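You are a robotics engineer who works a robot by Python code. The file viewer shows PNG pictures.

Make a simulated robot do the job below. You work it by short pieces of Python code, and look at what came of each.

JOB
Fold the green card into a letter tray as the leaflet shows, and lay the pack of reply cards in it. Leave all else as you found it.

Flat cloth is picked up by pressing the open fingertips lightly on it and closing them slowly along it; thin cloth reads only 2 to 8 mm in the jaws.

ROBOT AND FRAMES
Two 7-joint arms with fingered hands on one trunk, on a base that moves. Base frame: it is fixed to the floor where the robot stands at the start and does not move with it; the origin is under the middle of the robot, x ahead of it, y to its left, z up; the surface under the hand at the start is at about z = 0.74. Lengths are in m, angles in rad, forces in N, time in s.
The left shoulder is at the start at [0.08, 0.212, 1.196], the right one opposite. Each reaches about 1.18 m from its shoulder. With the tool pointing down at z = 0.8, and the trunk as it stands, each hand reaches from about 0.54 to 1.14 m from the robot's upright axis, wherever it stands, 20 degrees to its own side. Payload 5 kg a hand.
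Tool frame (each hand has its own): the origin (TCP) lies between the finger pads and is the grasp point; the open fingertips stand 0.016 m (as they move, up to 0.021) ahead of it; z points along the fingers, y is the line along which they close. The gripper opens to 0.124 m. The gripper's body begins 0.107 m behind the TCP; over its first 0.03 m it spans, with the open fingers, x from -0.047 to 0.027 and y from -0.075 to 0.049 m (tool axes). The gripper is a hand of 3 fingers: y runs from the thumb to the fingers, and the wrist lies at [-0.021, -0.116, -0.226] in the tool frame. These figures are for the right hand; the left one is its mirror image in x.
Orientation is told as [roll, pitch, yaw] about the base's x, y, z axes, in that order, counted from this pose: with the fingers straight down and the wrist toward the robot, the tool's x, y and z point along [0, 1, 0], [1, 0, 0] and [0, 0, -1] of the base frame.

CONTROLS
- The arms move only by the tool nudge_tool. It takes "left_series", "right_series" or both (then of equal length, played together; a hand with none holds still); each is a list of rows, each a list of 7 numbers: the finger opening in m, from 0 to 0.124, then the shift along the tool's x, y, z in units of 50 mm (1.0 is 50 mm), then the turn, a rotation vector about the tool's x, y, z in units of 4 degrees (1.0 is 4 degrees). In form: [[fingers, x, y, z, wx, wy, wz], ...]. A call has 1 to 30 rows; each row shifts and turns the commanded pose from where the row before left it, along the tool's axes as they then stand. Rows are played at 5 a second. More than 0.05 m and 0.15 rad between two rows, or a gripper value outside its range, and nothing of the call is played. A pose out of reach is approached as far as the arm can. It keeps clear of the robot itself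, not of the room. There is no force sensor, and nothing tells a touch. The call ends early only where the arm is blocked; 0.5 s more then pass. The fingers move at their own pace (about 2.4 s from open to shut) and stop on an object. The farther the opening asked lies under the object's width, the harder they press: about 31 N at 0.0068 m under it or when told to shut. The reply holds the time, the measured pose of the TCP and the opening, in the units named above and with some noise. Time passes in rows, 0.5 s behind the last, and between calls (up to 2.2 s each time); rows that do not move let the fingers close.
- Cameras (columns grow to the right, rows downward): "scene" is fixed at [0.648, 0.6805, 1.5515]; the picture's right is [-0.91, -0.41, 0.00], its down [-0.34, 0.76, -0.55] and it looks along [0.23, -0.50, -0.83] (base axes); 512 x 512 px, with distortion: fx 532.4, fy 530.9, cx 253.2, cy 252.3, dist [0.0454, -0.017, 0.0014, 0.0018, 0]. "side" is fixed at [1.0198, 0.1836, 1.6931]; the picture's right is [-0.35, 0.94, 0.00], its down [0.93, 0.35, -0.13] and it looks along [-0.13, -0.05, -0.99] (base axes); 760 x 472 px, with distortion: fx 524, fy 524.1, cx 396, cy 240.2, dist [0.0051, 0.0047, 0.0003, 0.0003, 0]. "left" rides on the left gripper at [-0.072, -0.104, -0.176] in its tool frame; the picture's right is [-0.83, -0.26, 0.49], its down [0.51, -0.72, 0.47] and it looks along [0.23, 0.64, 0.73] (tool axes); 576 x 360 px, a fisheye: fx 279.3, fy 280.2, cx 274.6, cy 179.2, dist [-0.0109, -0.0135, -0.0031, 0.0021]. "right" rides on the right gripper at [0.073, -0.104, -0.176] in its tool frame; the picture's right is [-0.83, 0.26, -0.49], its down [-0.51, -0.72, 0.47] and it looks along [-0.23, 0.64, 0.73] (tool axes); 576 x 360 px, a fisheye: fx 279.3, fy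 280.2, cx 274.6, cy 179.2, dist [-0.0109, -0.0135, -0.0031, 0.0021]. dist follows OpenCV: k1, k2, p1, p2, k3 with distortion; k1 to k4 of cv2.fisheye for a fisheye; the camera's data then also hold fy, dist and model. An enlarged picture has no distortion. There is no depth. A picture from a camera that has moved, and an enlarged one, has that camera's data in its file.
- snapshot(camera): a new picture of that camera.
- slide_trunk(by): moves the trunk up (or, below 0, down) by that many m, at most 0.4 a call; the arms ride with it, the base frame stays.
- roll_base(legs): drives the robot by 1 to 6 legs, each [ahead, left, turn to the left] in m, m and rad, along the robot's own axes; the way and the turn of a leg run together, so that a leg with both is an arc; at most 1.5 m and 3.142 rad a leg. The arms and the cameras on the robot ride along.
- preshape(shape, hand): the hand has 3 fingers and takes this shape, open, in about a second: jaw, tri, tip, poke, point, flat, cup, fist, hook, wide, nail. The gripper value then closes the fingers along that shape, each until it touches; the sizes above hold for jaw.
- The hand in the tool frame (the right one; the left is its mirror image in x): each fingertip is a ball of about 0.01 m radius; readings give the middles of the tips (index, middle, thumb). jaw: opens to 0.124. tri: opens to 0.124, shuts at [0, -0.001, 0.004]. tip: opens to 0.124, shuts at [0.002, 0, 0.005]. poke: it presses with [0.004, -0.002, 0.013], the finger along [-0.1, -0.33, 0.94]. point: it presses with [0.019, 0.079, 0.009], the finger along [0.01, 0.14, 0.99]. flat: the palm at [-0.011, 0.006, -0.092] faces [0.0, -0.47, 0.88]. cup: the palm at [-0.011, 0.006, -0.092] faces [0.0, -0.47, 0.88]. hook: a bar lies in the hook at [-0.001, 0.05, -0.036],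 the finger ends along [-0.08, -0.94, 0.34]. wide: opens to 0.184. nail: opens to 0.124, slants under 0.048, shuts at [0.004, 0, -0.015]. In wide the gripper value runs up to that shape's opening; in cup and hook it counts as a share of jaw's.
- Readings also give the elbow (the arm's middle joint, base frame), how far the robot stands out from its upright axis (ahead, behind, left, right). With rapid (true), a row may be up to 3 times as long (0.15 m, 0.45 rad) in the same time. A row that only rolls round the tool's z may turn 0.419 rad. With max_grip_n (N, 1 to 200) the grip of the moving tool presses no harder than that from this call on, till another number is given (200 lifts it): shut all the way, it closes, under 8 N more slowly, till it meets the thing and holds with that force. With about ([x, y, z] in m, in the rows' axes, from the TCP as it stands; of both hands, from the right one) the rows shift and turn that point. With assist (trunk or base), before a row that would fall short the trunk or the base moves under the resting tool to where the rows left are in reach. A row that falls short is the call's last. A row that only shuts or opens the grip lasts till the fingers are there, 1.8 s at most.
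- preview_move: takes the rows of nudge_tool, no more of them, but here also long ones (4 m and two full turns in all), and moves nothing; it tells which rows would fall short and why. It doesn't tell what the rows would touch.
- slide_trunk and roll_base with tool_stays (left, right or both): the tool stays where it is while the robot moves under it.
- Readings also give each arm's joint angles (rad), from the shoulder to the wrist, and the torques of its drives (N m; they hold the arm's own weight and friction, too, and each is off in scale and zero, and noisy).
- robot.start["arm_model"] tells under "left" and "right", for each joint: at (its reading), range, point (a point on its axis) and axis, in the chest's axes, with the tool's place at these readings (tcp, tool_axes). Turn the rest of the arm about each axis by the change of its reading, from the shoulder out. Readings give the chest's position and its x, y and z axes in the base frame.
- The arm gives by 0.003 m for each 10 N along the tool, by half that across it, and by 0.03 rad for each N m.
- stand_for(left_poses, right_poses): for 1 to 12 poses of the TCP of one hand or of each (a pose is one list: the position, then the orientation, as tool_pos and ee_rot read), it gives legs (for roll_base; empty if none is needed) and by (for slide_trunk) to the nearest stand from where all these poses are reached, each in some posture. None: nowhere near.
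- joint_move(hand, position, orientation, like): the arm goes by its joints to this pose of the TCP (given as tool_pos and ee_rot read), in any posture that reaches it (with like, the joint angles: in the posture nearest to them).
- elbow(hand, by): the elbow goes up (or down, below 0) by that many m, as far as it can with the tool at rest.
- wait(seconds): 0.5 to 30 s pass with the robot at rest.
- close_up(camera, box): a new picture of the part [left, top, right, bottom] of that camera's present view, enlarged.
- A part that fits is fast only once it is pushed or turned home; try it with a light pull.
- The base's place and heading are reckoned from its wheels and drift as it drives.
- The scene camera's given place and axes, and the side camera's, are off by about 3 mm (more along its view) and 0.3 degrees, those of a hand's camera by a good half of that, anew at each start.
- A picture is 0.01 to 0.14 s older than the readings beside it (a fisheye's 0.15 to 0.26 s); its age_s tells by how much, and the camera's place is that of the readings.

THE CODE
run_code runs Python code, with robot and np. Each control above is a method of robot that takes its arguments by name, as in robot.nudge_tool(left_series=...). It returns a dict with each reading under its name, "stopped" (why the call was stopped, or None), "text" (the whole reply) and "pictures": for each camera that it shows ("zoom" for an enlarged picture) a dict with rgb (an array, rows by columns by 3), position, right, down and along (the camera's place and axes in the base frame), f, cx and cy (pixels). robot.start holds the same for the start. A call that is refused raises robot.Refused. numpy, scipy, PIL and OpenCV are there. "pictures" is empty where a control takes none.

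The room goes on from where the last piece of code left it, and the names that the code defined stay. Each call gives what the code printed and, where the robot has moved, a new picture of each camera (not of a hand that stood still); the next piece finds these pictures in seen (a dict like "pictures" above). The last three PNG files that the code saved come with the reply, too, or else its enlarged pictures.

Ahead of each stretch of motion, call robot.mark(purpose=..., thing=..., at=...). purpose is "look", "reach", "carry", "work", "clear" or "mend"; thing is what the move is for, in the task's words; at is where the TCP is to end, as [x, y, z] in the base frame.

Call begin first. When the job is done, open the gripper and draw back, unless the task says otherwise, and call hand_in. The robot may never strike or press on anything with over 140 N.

Request:
begin()

```text
The code runs in /workdir/runs/start0.
t: 0.0
left_tool_pos: [0.7735, 0.2452, 0.9321]
left_ee_rot: [0.0, 0.0, 0.0]
left_grip_width: 0.1238
left_shape: jaw
left_fingertips: [[-0.0086, 0.0709, 0.0041], [0.0166, 0.0714, 0.0046], [0.0002, -0.072, 0.002]]
left_joint angles: [1.114, 0.265, -0.084, 1.937, 0.269, -1.843, 0.178]
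left_joint torques: [31.95, 6.39, 5.63, 11.39, -0.45, 1.21, 0.24]
left_elbow: [0.3665, 0.3344, 0.8307]
right_tool_pos: [0.7261, -0.2718, 0.9694]
right_ee_rot: [0.0, -0.001, -0.001]
right_grip_width: 0.1236
right_shape: jaw
right_fingertips: [[0.0088, 0.0707, 0.0043], [-0.0165, 0.0711, 0.005], [-0.0005, -0.0715, 0.0022]]
right_joint angles: [1.424, 0.965, -0.73, 2.061, -2.279, 1.524, -2.334]
right_joint torques: [33.08, 13.53, 18.33, 5.8, -1.17, -0.97, 0.41]
right_elbow: [0.3273, -0.592, 1.0353]
trunk travel left (down, up): [-0.391, 0.173]
robot x, y, heading: [-0.0028, 0.0011, 0.001]
stands out: [0.868, 0.274, 0.408, 0.687]
chest position: [0.0633, -0.0004, 1.2064]
chest axes: [[0.8635, 0.0, -0.5043], [0.0, 1.0, 0.0], [0.5043, 0.0, 0.8635]]
at 0 s; pictures: scene, right, left, side
```

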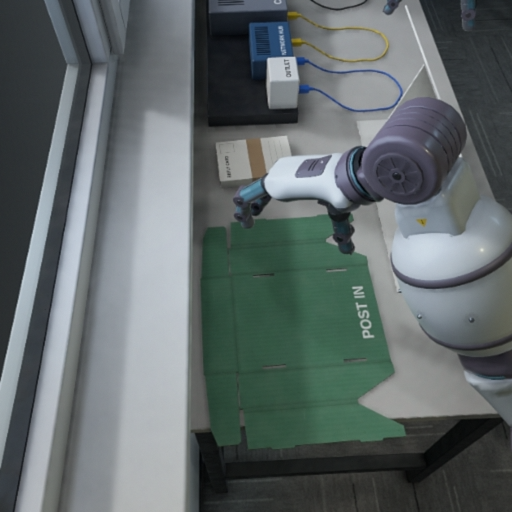

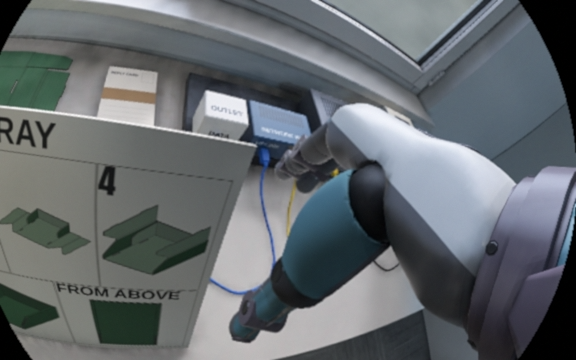

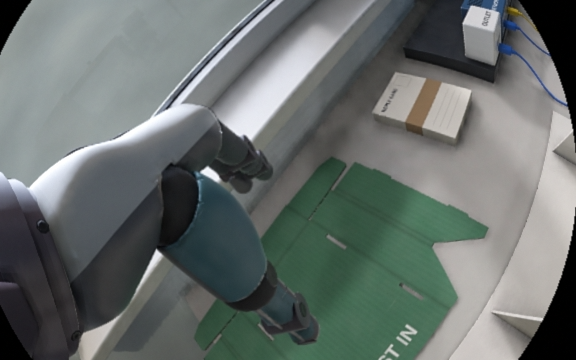

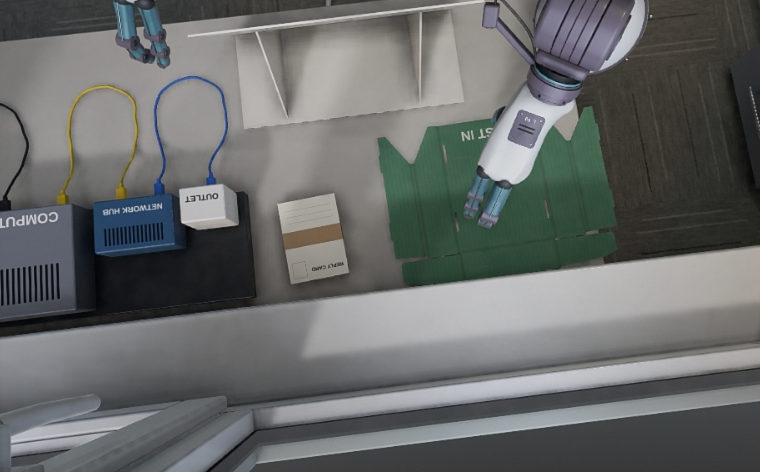

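```python
from PIL import Image
import cv2, json
print(robot.start.keys())
for k,v in robot.start['pictures'].items():
    print(k, {a:(b if a!='rgb' else b.shape) for a,b in v.items()})
print(robot.start['arm_model'])
def cu(cam, box, name):
    r = robot.close_up(camera=cam, box=box)
    p = r['pictures']['zoom']
    Image.fromarray(p['rgb']).save(name)
    print(name, {a:(b if a!='rgb' else b.shape) for a,b in p.items()})
    return p
z1=cu('right',[0,100,260,360],'z1.png')
z2=cu('side',[360,80,640,310],'z2.png')
z3=cu('scene',[180,190,440,460],'z3.png')
```

```text
dict_keys(['stopped', 'text', 't', 'left_tool_pos', 'left_ee_rot', 'left_grip_width', 'left_shape', 'left_fingertips', 'left_joint angles', 'left_joint torques', 'left_elbow', 'right_tool_pos', 'right_ee_rot', 'right_grip_width', 'right_shape', 'right_fingertips', 'right_joint angles', 'right_joint torques', 'right_elbow', 'trunk travel left (down, up)', 'robot x, y, heading', 'stands out', 'chest position', 'chest axes', 'pictures', 'arm_model'])
scene {'position': array([0.648 , 0.6805, 1.5515]), 'right': array([-0.911 , -0.4125,  0.    ]), 'down': array([-0.3444,  0.7606, -0.5504]), 'along': array([ 0.227 , -0.5014, -0.8349]), 'f': 532.4, 'cx': 253.2, 'cy': 252.3, 'fy': 530.9, 'dist': array([ 0.0454, -0.017 ,  0.0014,  0.0018,  0.    ]), 'model': 'radial', 'age_s': 0.087, 'rgb': (512, 512, 3)}
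right {'position': array([ 0.6215, -0.1979,  1.1436]), 'right': array([ 0.2604, -0.8304,  0.4925]), 'down': array([-0.7205, -0.5067, -0.4735]), 'along': array([ 0.6427, -0.2316, -0.7302]), 'f': 279.3, 'cx': 274.6, 'cy': 179.2, 'fy': 280.2, 'dist': array([-0.0109, -0.0135, -0.0031,  0.0021]), 'model': 'fisheye', 'age_s': 0.183, 'rgb': (360, 576, 3)}
left {'position': array([0.6692, 0.1731, 1.1069]), 'right': array([-0.2606, -0.8296, -0.4937]), 'down': array([-0.7211,  0.5074, -0.4719]), 'along': array([ 0.642 ,  0.2331, -0.7305]), 'f': 279.3, 'cx': 274.6, 'cy': 179.2, 'fy': 280.2, 'dist': array([-0.0109, -0.0135, -0.0031,  0.0021]), 'model': 'fisheye', 'age_s': 0.229, 'rgb': (360, 576, 3)}
side {'position': array([1.0198, 0.1836, 1.6931]), 'right': array([-0.3483,  0.9374,  0.    ]), 'down': array([ 0.9288,  0.3451, -0.1349]), 'along': array([-0.1264, -0.047 , -0.9909]), 'f': 524.0, 'cx': 396.0, 'cy': 240.2, 'fy': 524.1, 'dist': array([0.0051, 0.0047, 0.0003, 0.0003, 0.    ]), 'model': 'radial', 'age_s': 0.077, 'rgb': (472, 760, 3)}
{'left': {'at': [1.11317, 0.26546, -0.08412, 1.93766, 0.26878, -1.8422, 0.17715], 'range': [[-1.15192, 2.96706], [-0.40143, 2.56563], [-2.56563, 2.56563], [0.03491, 2.51327], [-2.86234, 2.86234], [-2.00713, 2.00713], [-3.00197, 3.00197]], 'point': [[0.02, 0.1279, 0.0], [0.02, 0.2117, 0.0], [0.1442, 0.2494, -0.0612], [0.4507, 0.3343, -0.1722], [0.5024, 0.3181, -0.0368], [0.5381, 0.2671, 0.2569], [0.5888, 0.2671, 0.2357]], 'axis': [[0.0, -1.0, 0.0], [0.4417, 0.0, 0.8971], [-0.8657, -0.2624, 0.4263], [0.1974, -0.9615, -0.1909], [-0.1188, 0.1699, -0.9783], [-0.0681, -0.9843, -0.1626], [-0.9225, 0.0001, 0.3861]], 'slides': [False, False, False, False, False, False, False], 'tcp': [0.7518, 0.2457, 0.1206], 'tool_axes': [[0.0001, 1.0, 0.0001], [0.8635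, -0.0001, 0.5044], [0.5044, 0.0, -0.8635]]}, 'right': {'at': [1.42419, 0.96534, -0.73025, 2.06071, -2.27992, 1.5235, -2.33403], 'range': [[-1.15192, 2.96706], [-0.40143, 2.56563], [-2.56563, 2.56563], [0.03491, 2.51327], [-2.86234, 2.86234], [-2.00713, 2.00713], [-3.00197, 3.00197]], 'point': [[0.02, -0.128, 0.0], [0.02, -0.2117, 0.0], [0.1008, -0.3297, -0.0119], [0.3128, -0.5914, -0.0162], [0.3854, -0.5091, 0.0797], [0.4785, -0.2923, 0.2655], [0.5292, -0.2923, 0.2443]], 'axis': [[0.0, -1.0, 0.0], [-0.1461, 0.0, -0.9893], [0.5631, -0.8222, -0.0832], [-0.5085, -0.4241, 0.7494], [0.3099, 0.7219, 0.6188], [-0.2785, 0.6912, -0.6669], [0.9227, -0.0001, -0.3855]], 'slides': [False, False, False, False, False, False, False], 'tcp': [0.6923, -0.271, 0.1293], 'tool_axes': [[0.0, 1.0, -0.0002], [0.8632, 0.0001, 0.5049], [0.5049, -0.0001, -0.8632]]}}
z1.png {'position': array([ 0.6215, -0.1979,  1.1436]), 'right': array([ 0.2604, -0.8304,  0.4925]), 'down': array([-0.7205, -0.5067, -0.4735]), 'along': array([ 0.6427, -0.2316, -0.7302]), 'f': 218.9, 'cx': 469.2, 'cy': 106.4, 'age_s': 0.183, 'rgb': (576, 576, 3)}
z2.png {'position': array([1.0198, 0.1836, 1.6931]), 'right': array([-0.3483,  0.9374,  0.    ]), 'down': array([ 0.9288,  0.3451, -0.1349]), 'along': array([-0.1264, -0.047 , -0.9909]), 'f': 1076.9, 'cx': 166.6, 'cy': 329.0, 'age_s': 0.077, 'rgb': (473, 760, 3)}
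z3.png {'position': array([0.648 , 0.6805, 1.5515]), 'right': array([-0.911 , -0.4125,  0.    ]), 'down': array([-0.3444,  0.7606, -0.5504]), 'along': array([ 0.227 , -0.5014, -0.8349]), 'f': 1013.4, 'cx': 149.1, 'cy': 118.8, 'age_s': 0.087, 'rgb': (512, 512, 3)}
at 0 s; pictures: z1.png, z2.png, z3.png
```

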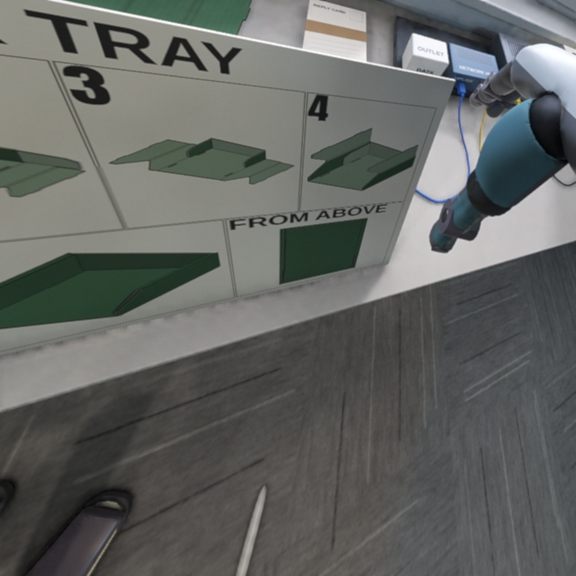

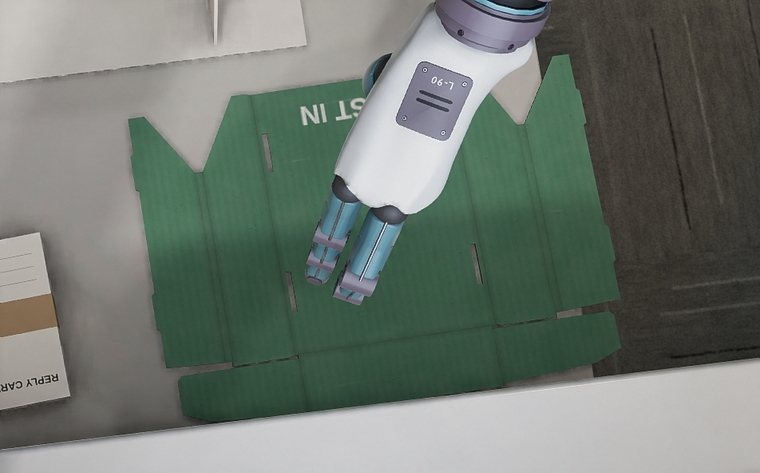

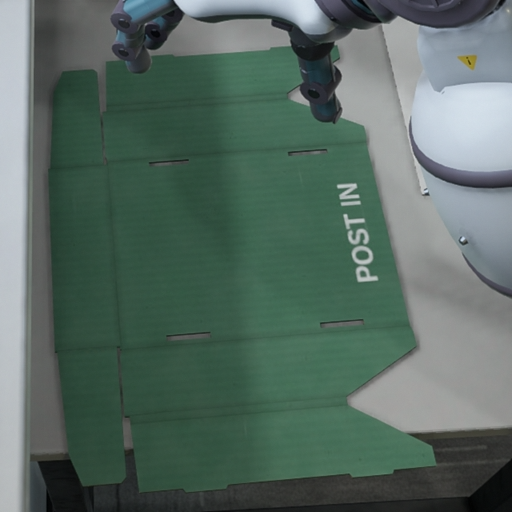

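```python
from scipy.spatial.transform import Rotation as Rot
np.set_printoptions(precision=4, suppress=True, linewidth=150)
def proj(p, P):
    P=np.atleast_2d(np.array(P,float))
    R=np.array([p['right'],p['down'],p['along']])
    c=(P-np.array(p['position']))@R.T
    f=p['f']; fy=p.get('fy',f)
    m=p.get('model')
    if m=='fisheye':
        r=np.hypot(c[:,0],c[:,1]); th=np.arctan2(r,c[:,2]); k=p['dist']
        td=th*(1+k[0]*th**2+k[1]*th**4+k[2]*th**6+k[3]*th**8)
        x=c[:,0]/np.maximum(r,1e-9)*td; y=c[:,1]/np.maximum(r,1e-9)*td
    else:
        x=c[:,0]/c[:,2]; y=c[:,1]/c[:,2]
        if m=='radial':
            k1,k2,p1,p2,k3=p['dist']; r2=x*x+y*y; d=1+k1*r2+k2*r2**2+k3*r2**3
            x,y=x*d+2*p1*x*y+p2*(r2+2*x*x), y*d+p1*(r2+2*y*y)+2*p2*x*y
    return np.stack([p['cx']+f*x,p['cy']+fy*y],1)
def ray(p,uv):
    f=p['f']; fy=p.get('fy',f); m=p.get('model')
    K=np.array([[f,0,p['cx']],[0,fy,p['cy']],[0,0,1.]])
    if m=='fisheye':
        x=(uv[0]-p['cx'])/f; y=(uv[1]-p['cy'])/fy; td=np.hypot(x,y); k=p['dist']; th=td
        for _ in range(30): th=td/(1+k[0]*th**2+k[1]*th**4+k[2]*th**6+k[3]*th**8)
        c=np.array([x/td*np.sin(th),y/td*np.sin(th),np.cos(th)])
    elif m=='radial':
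        q=cv2.undistortPoints(np.array([[uv]],float),K,np.array(p['dist']))[0,0]; c=np.array([q[0],q[1],1])
    else: c=np.array([(uv[0]-p['cx'])/f,(uv[1]-p['cy'])/fy,1])
    R=np.array([p['right'],p['down'],p['along']]); d=c@R
    return np.array(p['position']), d/np.linalg.norm(d)
def onz(p,uv,z):
    o,d=ray(p,uv); return o+d*(z-o[2])/d[2]
def tri(*obs):
    A=np.zeros((3,3)); b=np.zeros(3); rs=[]
    for p,uv in obs:
        o,d=ray(p,uv); M=np.eye(3)-np.outer(d,d); A+=M; b+=M@o; rs.append((o,M))
    X=np.linalg.solve(A,b)
    return X,[round(float(np.linalg.norm(M@(X-o))),4) for o,M in rs]
def rect(p,O,U,V,w,h):
    # pixel (i,j) -> O+U*i+V*j
    I,J=np.meshgrid(np.arange(w),np.arange(h))
    P=np.array(O)+I.reshape(-1,1)*np.array(U)+J.reshape(-1,1)*np.array(V)
    uv=proj(p,P).astype(np.float32)
    return cv2.remap(p['rgb'],uv[:,0].reshape(h,w),uv[:,1].reshape(h,w),cv2.INTER_CUBIC)
S0=robot.start['pictures']
for a,b in [((264,152),(308,153)),((291,291),(169,163)),((477,263),(189,336)),((199,172),(288,96)),((525,124),(347,399)),((568,54),(436,465)),((166,367),(107,62)),((181,378),(96,70))]:
    print(tri((z2,a),(z3,b)))
zb=robot.close_up(camera='side',box=[160,0,520,150])['pictures']['zoom']
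Image.fromarray(zb['rgb']).save('a.png')
zc=robot.close_up(camera='side',box=[250,170,380,300])['pictures']['zoom']
Image.fromarray(zc['rgb']).save('b.png')
```

```text
(array([0.7157, 0.1658, 0.7403]), [0.0015, 0.0015])
(array([0.8292, 0.2317, 0.7441]), [0.0016, 0.0016])
(array([0.7466, 0.3793, 0.7439]), [0.001, 0.001])
(array([0.755 , 0.1167, 0.7459]), [0.0008, 0.0008])
(array([0.6104, 0.3785, 0.7497]), [0.0002, 0.0002])
(array([0.53  , 0.3968, 0.7426]), [0.0006, 0.0006])
(array([0.932 , 0.1508, 0.7446]), [0.0015, 0.0015])
(array([0.9366, 0.1665, 0.7481]), [0.0012, 0.0012])
at 0 s; pictures: a.png, b.png
```

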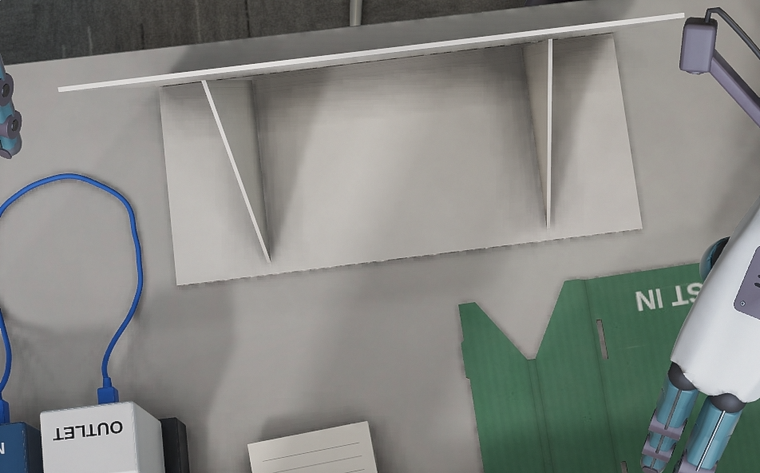

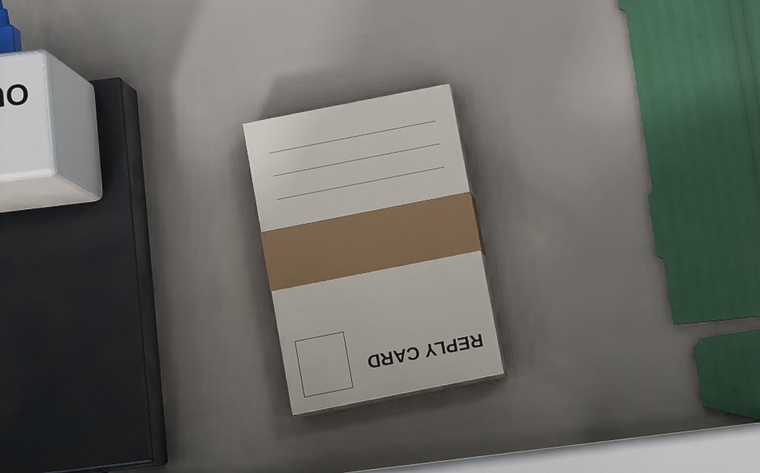

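```python
def topview(p,x0,x1,y0,y1,z,res=0.001,grid=0.05):
    w=int((y1-y0)/res); h=int((x1-x0)/res)
    im=rect(p,[x1,y1,z],[0,-res,0],[-res,0,0],w,h).copy()
    if grid:
        for x in np.arange(np.ceil(x0/grid)*grid,x1,grid):
            j=int(round((x1-x)/res)); cv2.line(im,(0,j),(8,j),(255,255,0),1); cv2.putText(im,'%.2f'%x,(10,j+4),0,0.35,(255,255,0))
            for y in np.arange(np.ceil(y0/grid)*grid,y1,grid):
                i=int(round((y1-y)/res)); cv2.circle(im,(i,j),1,(255,0,0),-1)
        for y in np.arange(np.ceil(y0/grid)*grid,y1,grid):
            i=int(round((y1-y)/res)); cv2.line(im,(i,0),(i,8),(255,255,0),1); cv2.putText(im,'%.2f'%y,(i-12,20),0,0.35,(255,255,0))
    return im
Image.fromarray(topview(S0['side'],0.35,1.2,-0.4,0.65,0.742)).save('a.png')
Image.fromarray(topview(S0['scene'],0.35,1.2,-0.4,0.65,0.742)).save('b.png')
```

```text
at 0 s; pictures: a.png, b.png
```

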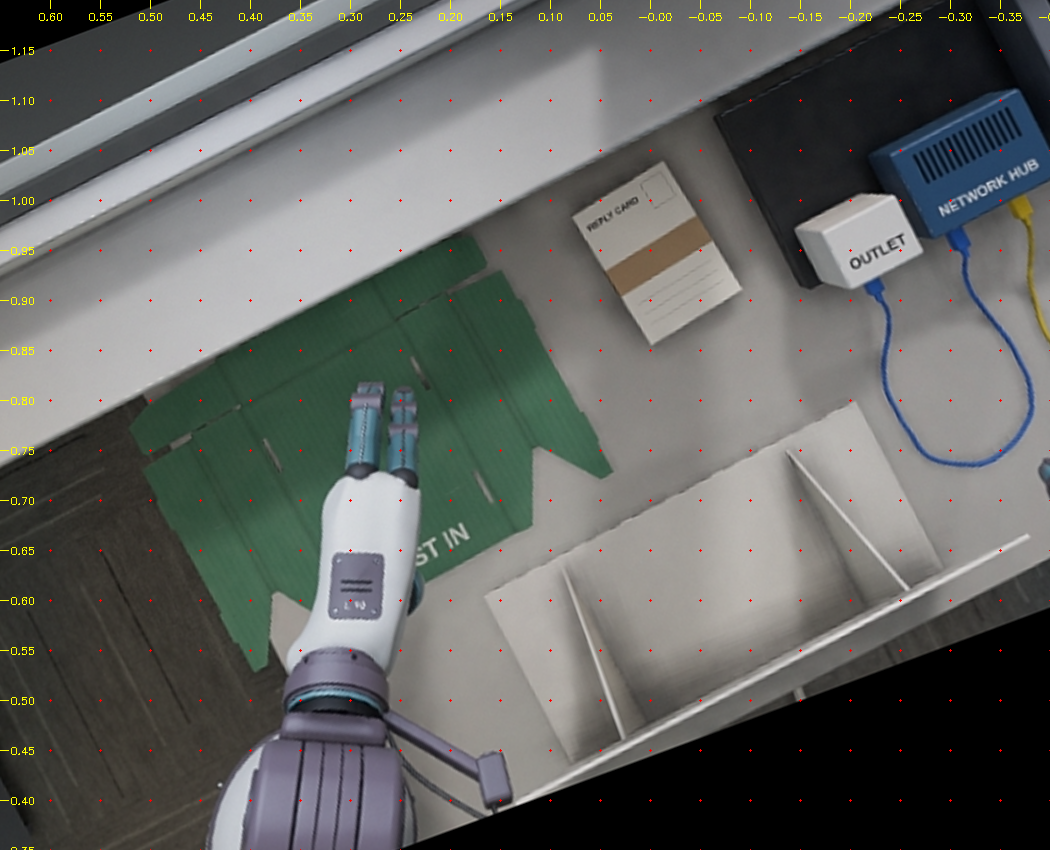

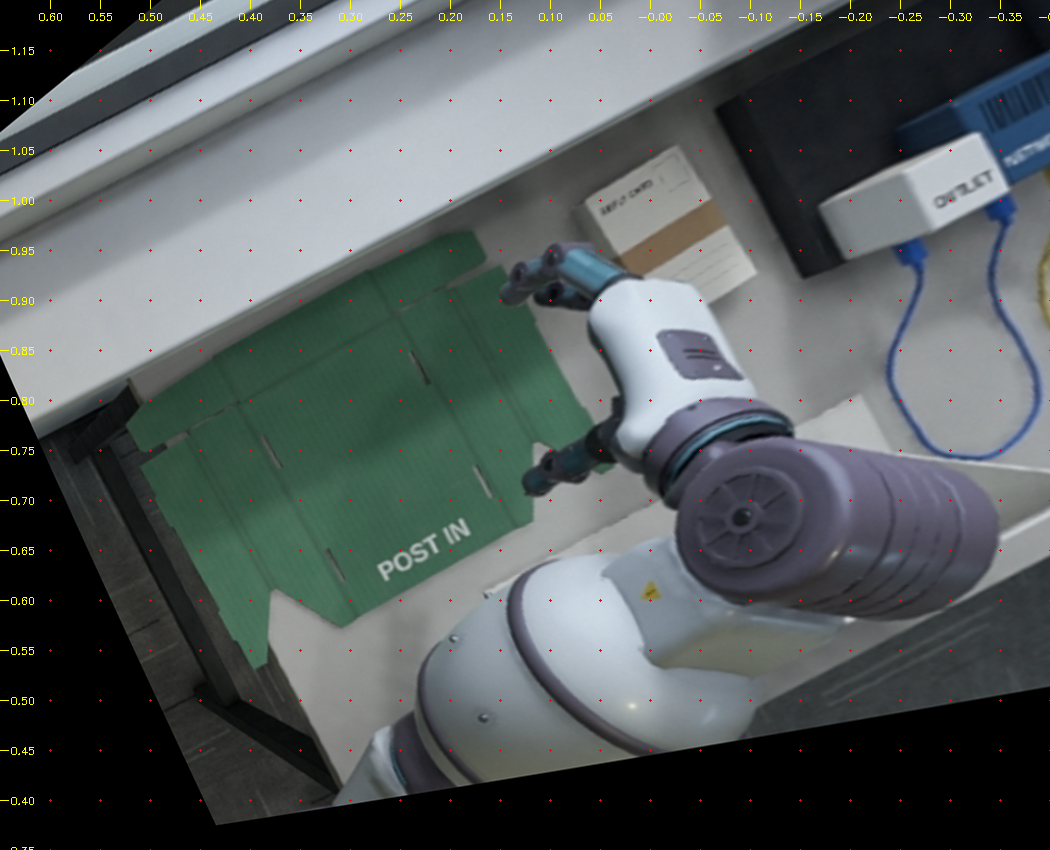

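```python
def zoom(cam,box):
    return robot.close_up(camera=cam,box=box)['pictures']['zoom']
def sv(a,name): Image.fromarray(a if isinstance(a,np.ndarray) else a['rgb']).save(name)
q1=zoom('scene',[190,330,320,460]); q2=zoom('scene',[300,320,430,450]); q3=zoom('scene',[190,200,320,330])
sv(cv2.resize(q1['rgb'],None,fx=1.8,fy=1.8,interpolation=cv2.INTER_CUBIC),'a.png');sv(cv2.resize(q2['rgb'],None,fx=1.8,fy=1.8,interpolation=cv2.INTER_CUBIC),'b.png')
q4=zoom('left',[190,130,500,360]); sv(cv2.resize(q4['rgb'],None,fx=1.8,fy=1.8,interpolation=cv2.INTER_CUBIC),'c.png')
```

```text
at 0 s; pictures: a.png, b.png, c.png
```

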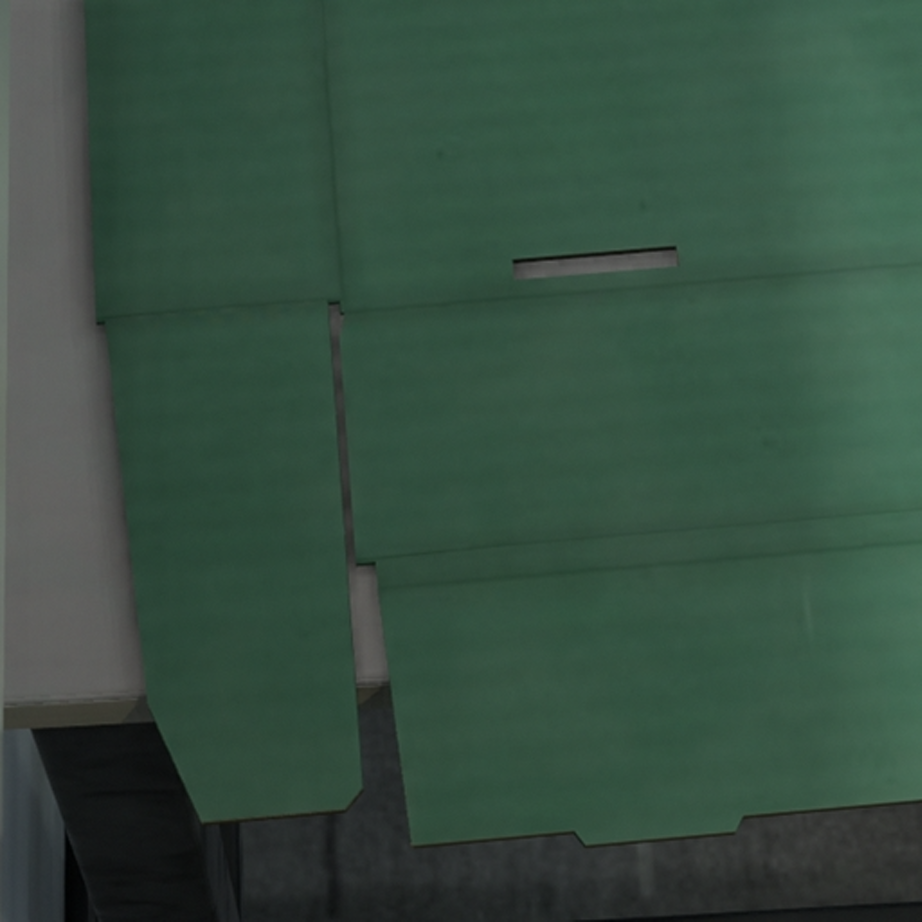

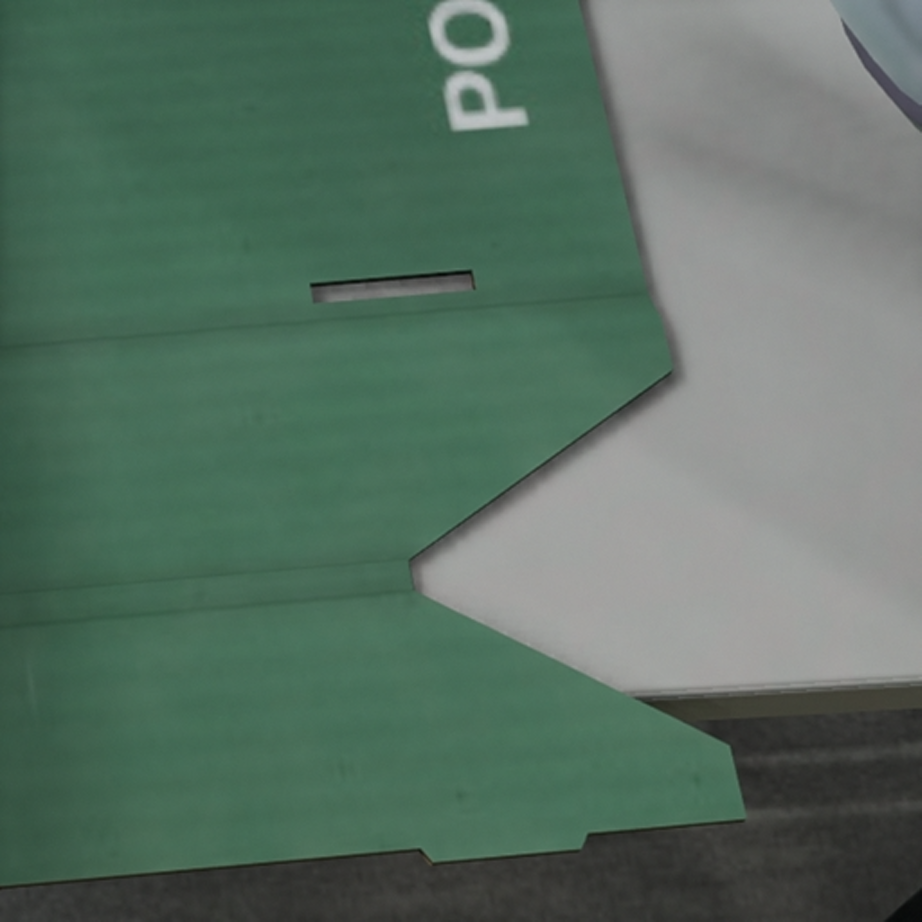

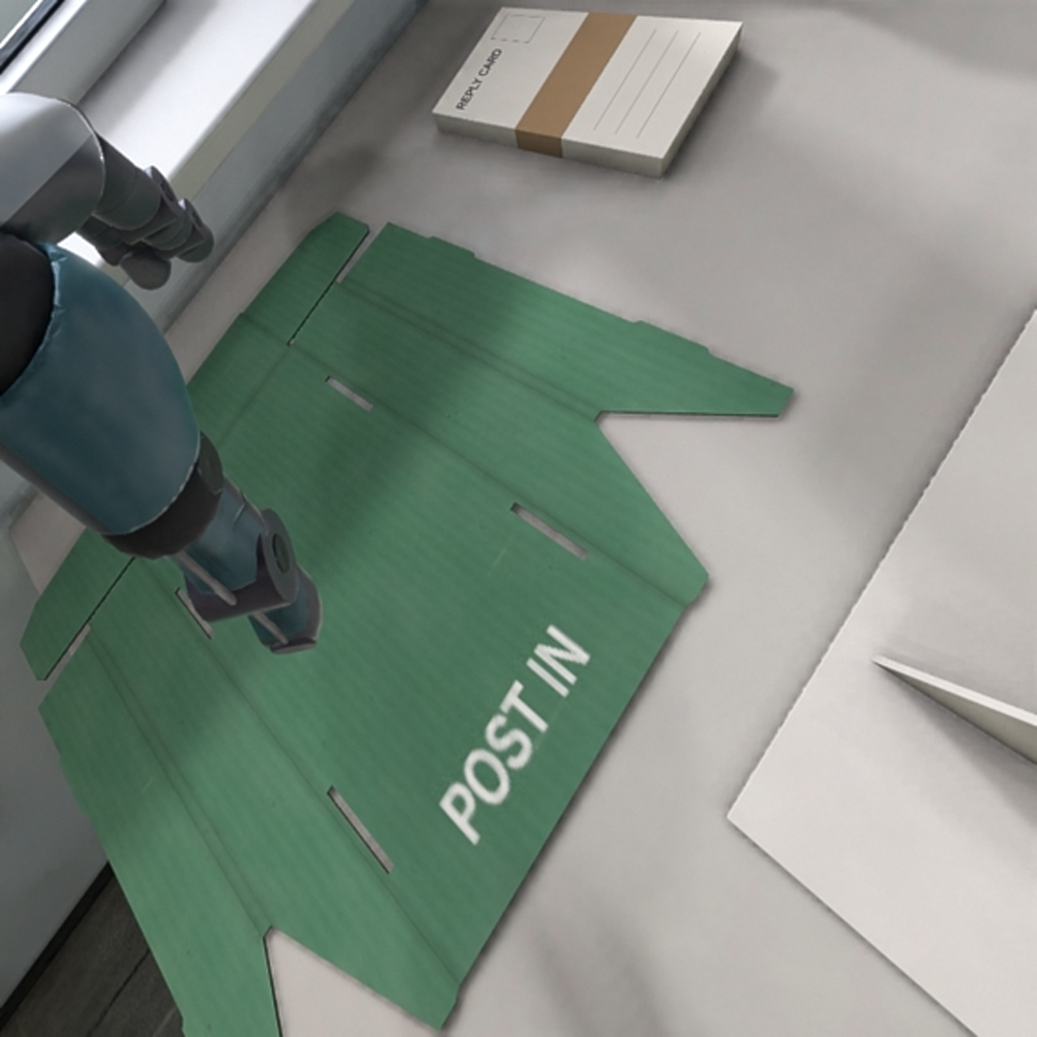

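```python
def up(pt,s=1.8): return ((pt[0]+0.5)/s-0.5,(pt[1]+0.5)/s-0.5)
zc=0.7445
A={'backL':(q1,(343,313)),'earhinge_bot':(q1,(329,302)),'backtopL':(q1,(97,323)),'eartop0':(q1,(106,322)),'earend_top':(q1,(202,822)),'earend_b1':(q1,(346,810)),'earend_b2':(q1,(363,789)),'outer_back_top':(q1,(356,563)),'spine_back0':(q1,(375,562)),'spine_back1':(q1,(379,590)),'inner_back':(q1,(412,845)),'tab1a':(q1,(575,831)),'tab1b':(q1,(586,846)),'tab1c':(q1,(736,832)),'tab1d':(q1,(743,816)),'slot1a':(q1,(513,260)),'slot1b':(q1,(676,246)),'slot1c':(q1,(679,266)),'slot1d':(q1,(514,280)),
'frontL':(q2,(651,293)),'outer_f':(q2,(672,370)),'notch0':(q2,(409,559)),'notch1':(q2,(414,590)),'inner_f0':(q2,(730,745)),'inner_f1':(q2,(746,820)),'tab2a':(q2,(588,833)),'tab2b':(q2,(581,849)),'tab2c':(q2,(432,863)),'tab2d':(q2,(421,849)),'slot2a':(q2,(310,283)),'slot2b':(q2,(472,270)),'slot2c':(q2,(475,289)),'slot2d':(q2,(313,303)),
'backR':(q4,(290,345)),'frontR':(q4,(686,606)),'frontL2':(q4,(461,984))}
W={k:onz(p,up(uv),zc) for k,(p,uv) in A.items()}
v=W['backL']-W['frontL']; L=np.linalg.norm(v); v/=L; print('len',L,'ang',np.degrees(np.arctan2(v[1],v[0])))
u=np.array([v[1],-v[0],0])
for k in W: 
    d=W[k]-W['frontL']; print(k,W[k],round(d@u*1000,1),round(d@v*1000,1))
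print(tri((q2,up((651,293))),(q4,up((461,984)))))
print(tri((q2,up((409,559))),(q4,up((271,927)))))
print(tri((q2,up((310,283))),(q4,up((334,786)))))
O=W['frontL']-0.16*u+0.33*v
for n,p in (('a.png',S0['side']),('b.png',z3)):
    sv(rect(p,O,u*0.0005,-v*0.0005,1000,760),n)
```

```text
len 0.24455426355277435 ang 29.39912627436747
backL [0.7942 0.4144 0.7445] 0.0 244.6
earhinge_bot [0.7981 0.4134 0.7445] 2.8 247.5
backtopL [0.8429 0.439  0.7445] 2.5 299.1
eartop0 [0.8412 0.438  0.7445] 2.5 297.1
earend_top [0.7741 0.5253 0.7445] -106.5 281.5
earend_b1 [0.748  0.5109 0.7445] -106.7 251.7
earend_b2 [0.7466 0.5057 0.7445] -102.8 247.9
outer_back_top [0.7679 0.4637 0.7445] -55.8 245.8
spine_back0 [0.7643 0.4618 0.7445] -56.0 241.8
spine_back1 [0.761  0.4669 0.7445] -62.0 241.4
inner_back [0.7327 0.5116 0.7445] -114.9 238.7
tab1a [0.7033 0.4953 0.7445] -115.0 205.0
tab1b [0.7    0.4971 0.7445] -118.2 203.1
tab1c [0.673  0.4818 0.7445] -118.2 172.0
tab1d [0.6729 0.4782 0.7445] -115.1 170.1
slot1a [0.7648 0.3876 0.7445] 9.0 205.7
slot1b [0.7328 0.3694 0.7445] 9.1 169.0
slot1c [0.7304 0.3735 0.7445] 4.3 168.9
slot1d [0.7627 0.3918 0.7445] 4.3 206.0
frontL [0.5811 0.2944 0.7445] 0.0 0.0
outer_f [0.5718 0.31   0.7445] -18.2 -0.5
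notch0 [0.6116 0.3747 0.7445] -55.0 65.9
notch1 [0.6085 0.3807 0.7445] -61.8 66.2
inner_f0 [0.5377 0.3848 0.7445] -100.1 6.5
inner_f1 [0.5304 0.3984 0.7445] -115.5 6.9
tab2a [0.5596 0.4145 0.7445] -115.2 40.2
tab2b [0.56   0.4182 0.7445] -118.3 42.3
tab2c [0.5872 0.4336 0.7445] -118.3 73.6
tab2d [0.5901 0.4319 0.7445] -115.4 75.3
slot2a [0.6517 0.3237 0.7445] 9.1 75.9
slot2b [0.6194 0.3057 0.7445] 8.9 38.9
slot2c [0.6174 0.3098 0.7445] 4.4 39.2
slot2d [0.6495 0.328  0.7445] 4.3 76.0
backR [0.88   0.2582 0.7445] 178.2 242.7
frontR [0.6692 0.1384 0.7445] 179.1 0.2
frontL2 [0.5818 0.2957 0.7445] -0.8 1.2
(array([0.5817, 0.2952, 0.7459]), [0.0005, 0.0005])
(array([0.6114, 0.3752, 0.7458]), [0.0002, 0.0002])
(array([0.651 , 0.324 , 0.7453]), [0.0006, 0.0006])
at 0 s; pictures: a.png, b.png
```

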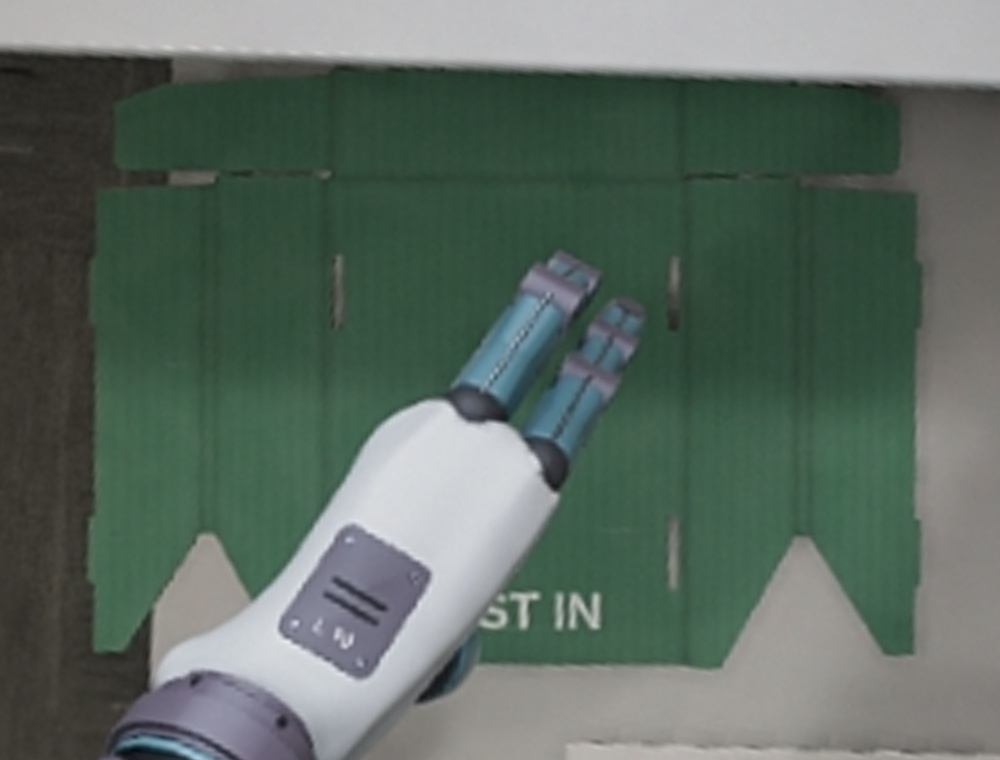

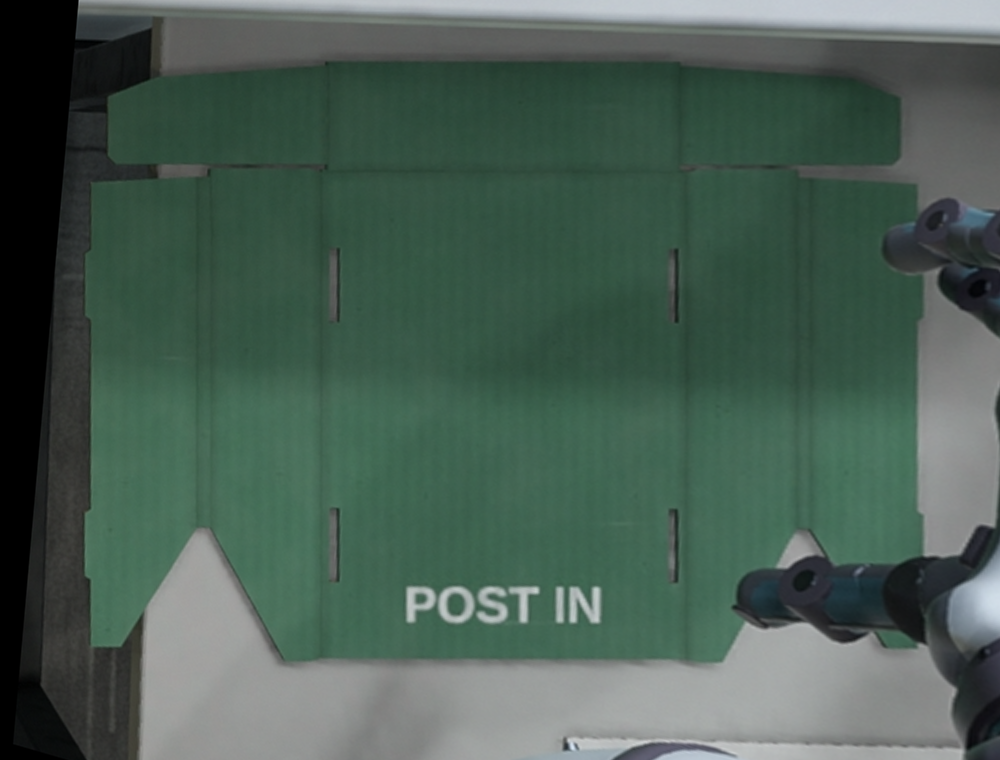

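```python
def plane(p,a,b):
    o,d1=ray(p,a); _,d2=ray(p,b); n=np.cross(d1,d2); n/=np.linalg.norm(n); return n,n@o
def line2(p1,a1,b1,p2,a2,b2):
    n1,c1=plane(p1,a1,b1); n2,c2=plane(p2,a2,b2); d=np.cross(n1,n2); s=np.linalg.norm(d); d/=s
    X=np.linalg.solve(np.array([n1,n2,d]),[c1,c2,d@np.array([0.85,0.35,0.8])]); return X,d,s
C0=W['frontL'].copy(); U0=u.copy(); V0=v.copy()
def tc(P): d=np.array(P)-C0; return np.array([d@U0,d@V0,P[2]])
X,d,s=line2(S0['side'],(0,338),(759,246),S0['scene'],(193,10),(189,500)); print(X,d,s,tc(X))
# leaflet corner
print('leaflet top right',tri((S0['side'],(188,35)),(S0['scene'],(424,65)),(S0['right'],(255,144))))
print('leaflet top right',tri((S0['side'],(188,35)),(S0['right'],(255,144))))
print('pack', tri((zc_:=None,None)) if False else '')
pk=zoom('side',[250,170,380,300])
for a,b in (((504,374),(433,113)),((450,84),(663,160)),((244,124),(743,23)),((292,414),(501,7))):
    X,e=tri((pk,a),(q4,up(b))); print(X,e,tc(X))
for uv in [(0,60),(640,229),(177,286),(162,86),(612,33)]:
    print(uv,tc(onz(zb,uv,0.745)))
sv(cv2.resize(S0['left']['rgb'],None,fx=2,fy=2,interpolation=cv2.INTER_CUBIC),'a.png')
sv(cv2.resize(S0['right']['rgb'],None,fx=2,fy=2,interpolation=cv2.INTER_CUBIC),'b.png')
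sv(cv2.resize(S0['scene']['rgb'],None,fx=2,fy=2,interpolation=cv2.INTER_CUBIC),'c.png')
```

```text
[0.8852 0.3728 0.8854] [ 0.4593 -0.887   0.047 ] 0.1412381852134337 [0.081  0.3034 0.8854]
leaflet top right (array([ 0.7422, -0.2171,  0.967 ]), [0.0257, 0.06, 0.0412])
leaflet top right (array([ 0.7622, -0.2204,  1.0059]), [0.0013, 0.0013])
pack 
[0.9851 0.0829 0.7605] [0.0013, 0.0013] [0.3826 0.2481 0.7605]
[0.8593 0.0054 0.7593] [0.0016, 0.0016] [0.3883 0.1005 0.7593]
[ 0.9143 -0.0835  0.7603] [0.0014, 0.0014] [0.4928 0.1048 0.7603]
[ 1.0397 -0.0058  0.7629] [0.0022, 0.0022] [0.4866 0.2522 0.7629]
(0, 60) [ 0.6756 -0.2913  0.745 ]
(640, 229) [ 0.1248 -0.0398  0.745 ]
(177, 286) [ 0.5409 -0.0521  0.745 ]
(162, 86) [ 0.532  -0.2428  0.745 ]
(612, 33) [ 0.1175 -0.2296  0.745 ]
at 0 s; pictures: a.png, b.png, c.png
```

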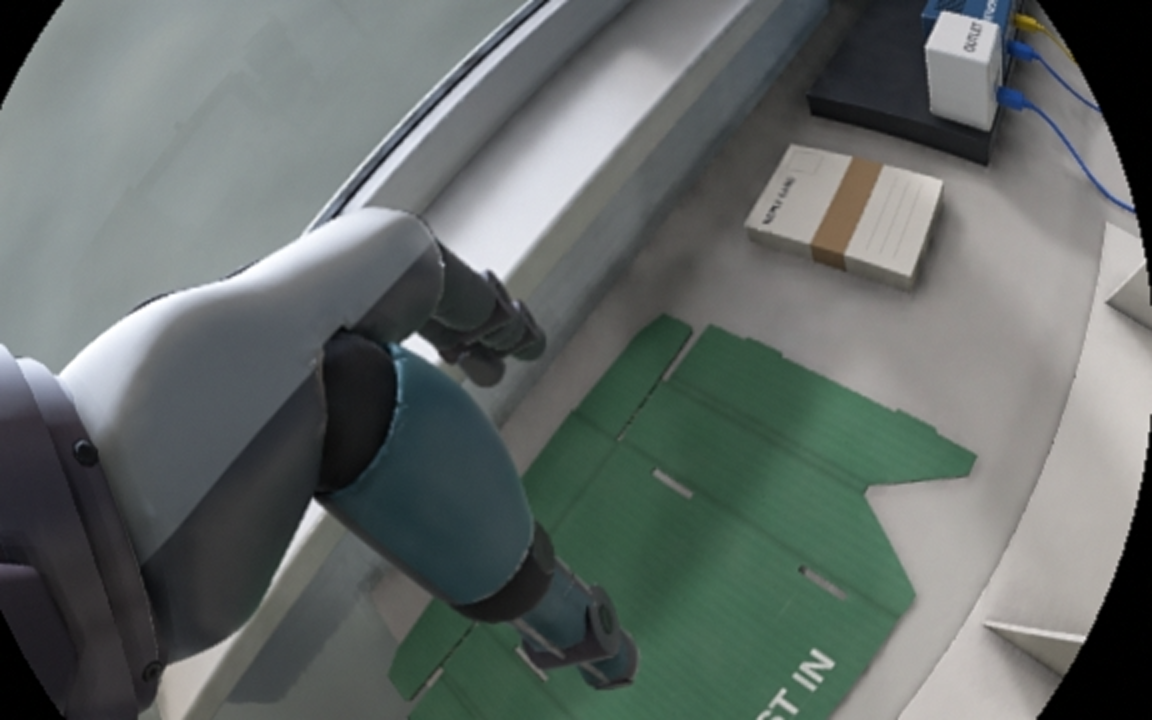

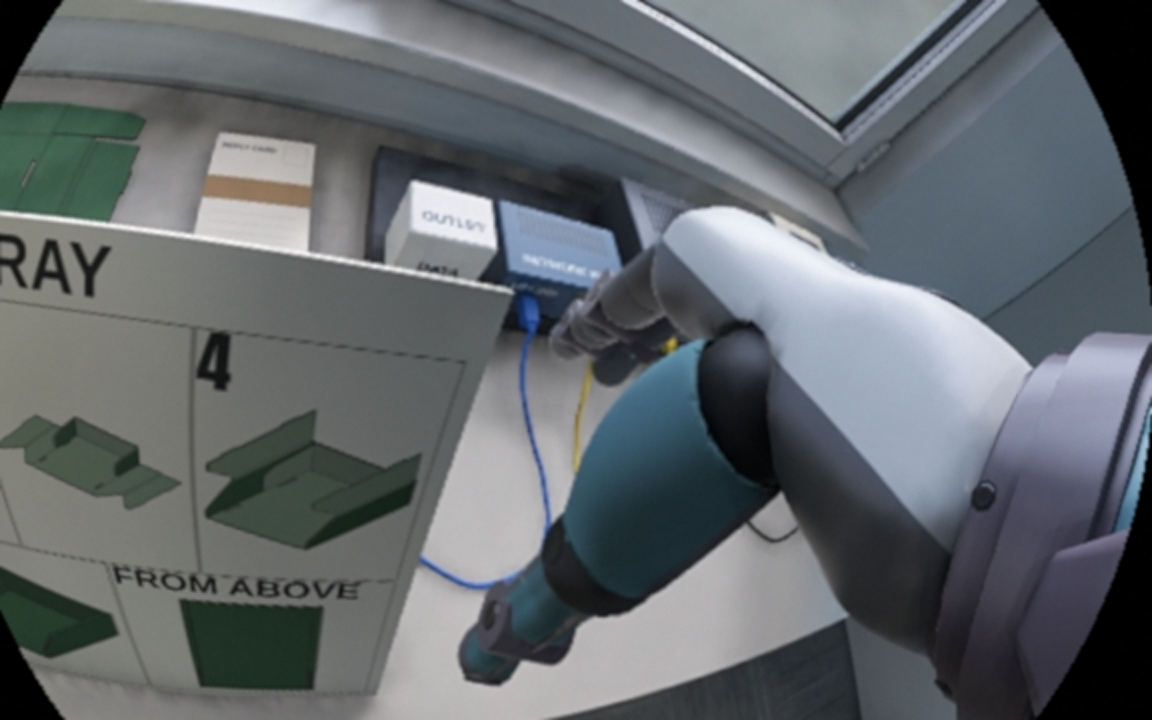

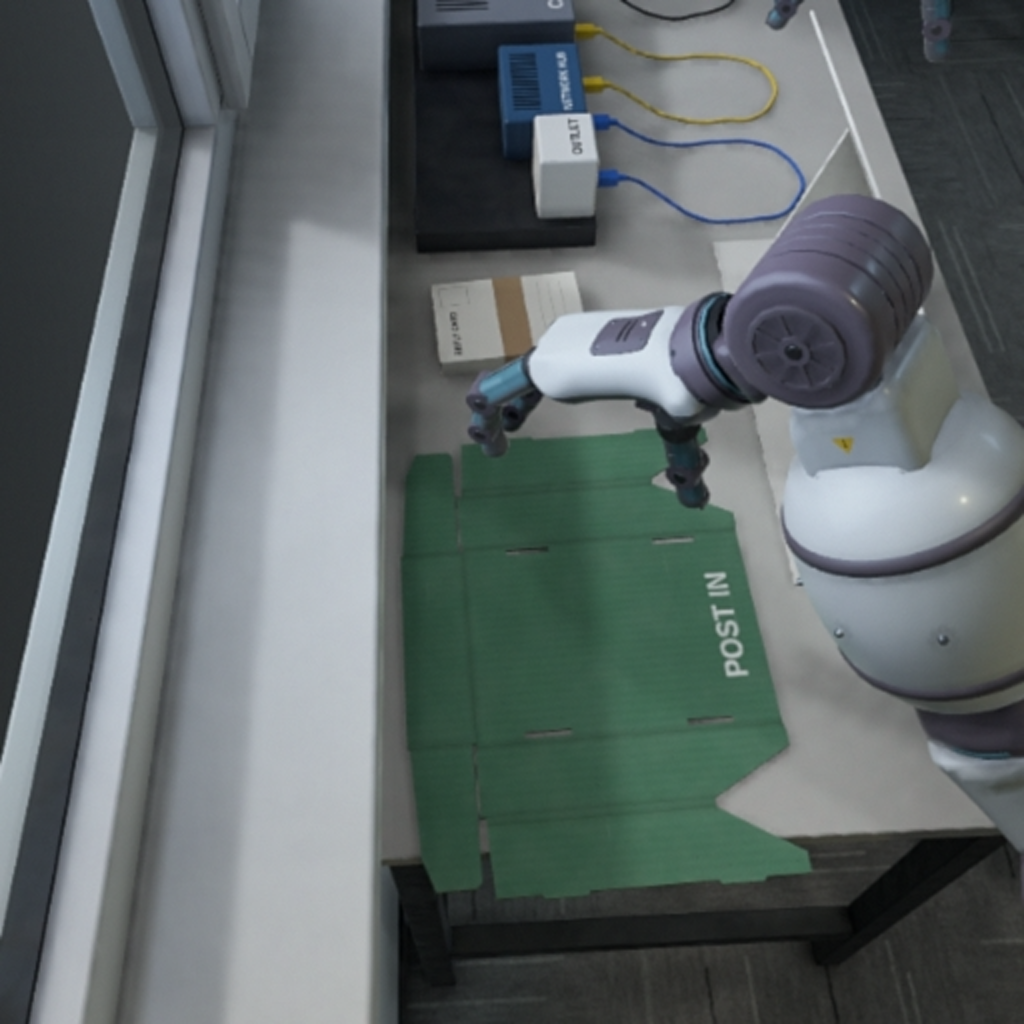

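```python
def hl(p): return (p[0]/2-0.25,p[1]/2-0.25)
X,d,s=line2(S0['side'],(0,338),(759,246),S0['left'],hl((751,2)),hl((508,278))); print('sill top',X,d,s,tc(X))
X,d,s=line2(S0['scene'],(193,10),(189,500),S0['left'],hl((751,2)),hl((508,278))); print('sill top',X,d,s,tc(X))
for z in (0.85,0.87,0.9,0.92):
    print(z,[tc(onz(S0['side'],uv,z)) for uv in ((0,338),(380,291),(759,246))])
for uv in ((820,20),(690,190),(560,340)): print('table back',tc(onz(S0['left'],hl(uv),0.742)))
for uv in ((30,75),(130,80),(260,100)): print('table back R',tc(onz(S0['right'],hl(uv),0.742)))
for uv in ((385,860),(700,845),(990,830)): print('table left',tc(onz(S0['scene'],hl(uv),0.742)))
for uv in ((0,41),(150,25),(330,7)): print('table front',tc(onz(S0['side'],uv,0.742)))
sv(cv2.resize(zoom('left',[230,0,440,210])['rgb'],None,fx=1.5,fy=1.5),'a.png')
sv(cv2.resize(zoom('right',[0,0,200,140])['rgb'],None,fx=1.5,fy=1.5),'b.png')
lz=zoom('right',[0,150,230,360])
# leaflet plane
TR=np.array([0.7622,-0.2204,1.0059]); 
o,dd=ray(zb,(683,16)); TL=o+dd*(1.0059-o[2])/dd[2]; print(TL,tc(TL),tc(TR))
eu=(TR-TL)/np.linalg.norm(TR-TL)
sv(rect(z1,TL+np.array([0,0,0.0]),eu*0.0004,np.array([0,0,-0.0004]),1060,680),'c.png')
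```

```text
sill top [0.8868 0.3692 0.8806] [ 0.4582 -0.8889  0.0025] 0.8063961784454431 [0.0849 0.303  0.8806]
sill top [0.8876 0.3694 0.88  ] [ 0.4643 -0.8857 -0.003 ] 0.7148981206558536 [0.0851 0.3038 0.88  ]
0.85 [array([0.9351, 0.2701, 0.85  ]), array([0.3321, 0.2916, 0.85  ]), array([-0.2835,  0.3155,  0.85  ])]
0.87 [array([0.9203, 0.2715, 0.87  ]), array([0.3316, 0.2924, 0.87  ]), array([-0.2694,  0.3158,  0.87  ])]
0.9 [array([0.8981, 0.2735, 0.9   ]), array([0.3309, 0.2937, 0.9   ]), array([-0.2482,  0.3163,  0.9   ])]
0.92 [array([0.8834, 0.2749, 0.92  ]), array([0.3304, 0.2946, 0.92  ]), array([-0.2341,  0.3165,  0.92  ])]
table back [0.7489 0.3294 0.742 ]
table back [0.4175 0.3384 0.742 ]
table back [0.2245 0.3575 0.742 ]
table back R [0.0868 0.3512 0.742 ]
table back R [0.2418 0.3482 0.742 ]
table back R [0.4134 0.3388 0.742 ]
table left [-0.0792  0.319   0.742 ]
table left [-0.0885  0.0841  0.742 ]
table left [-0.0945 -0.1335  0.742 ]
table front [ 0.9826 -0.3009  0.742 ]
table front [ 0.6962 -0.29    0.742 ]
table front [ 0.3468 -0.273   0.742 ]
[0.5707 0.1484 1.0059] [ 0.1221 -0.0808  1.0059] [ 0.5374 -0.095   1.0059]
at 0 s; pictures: a.png, b.png, c.png
```

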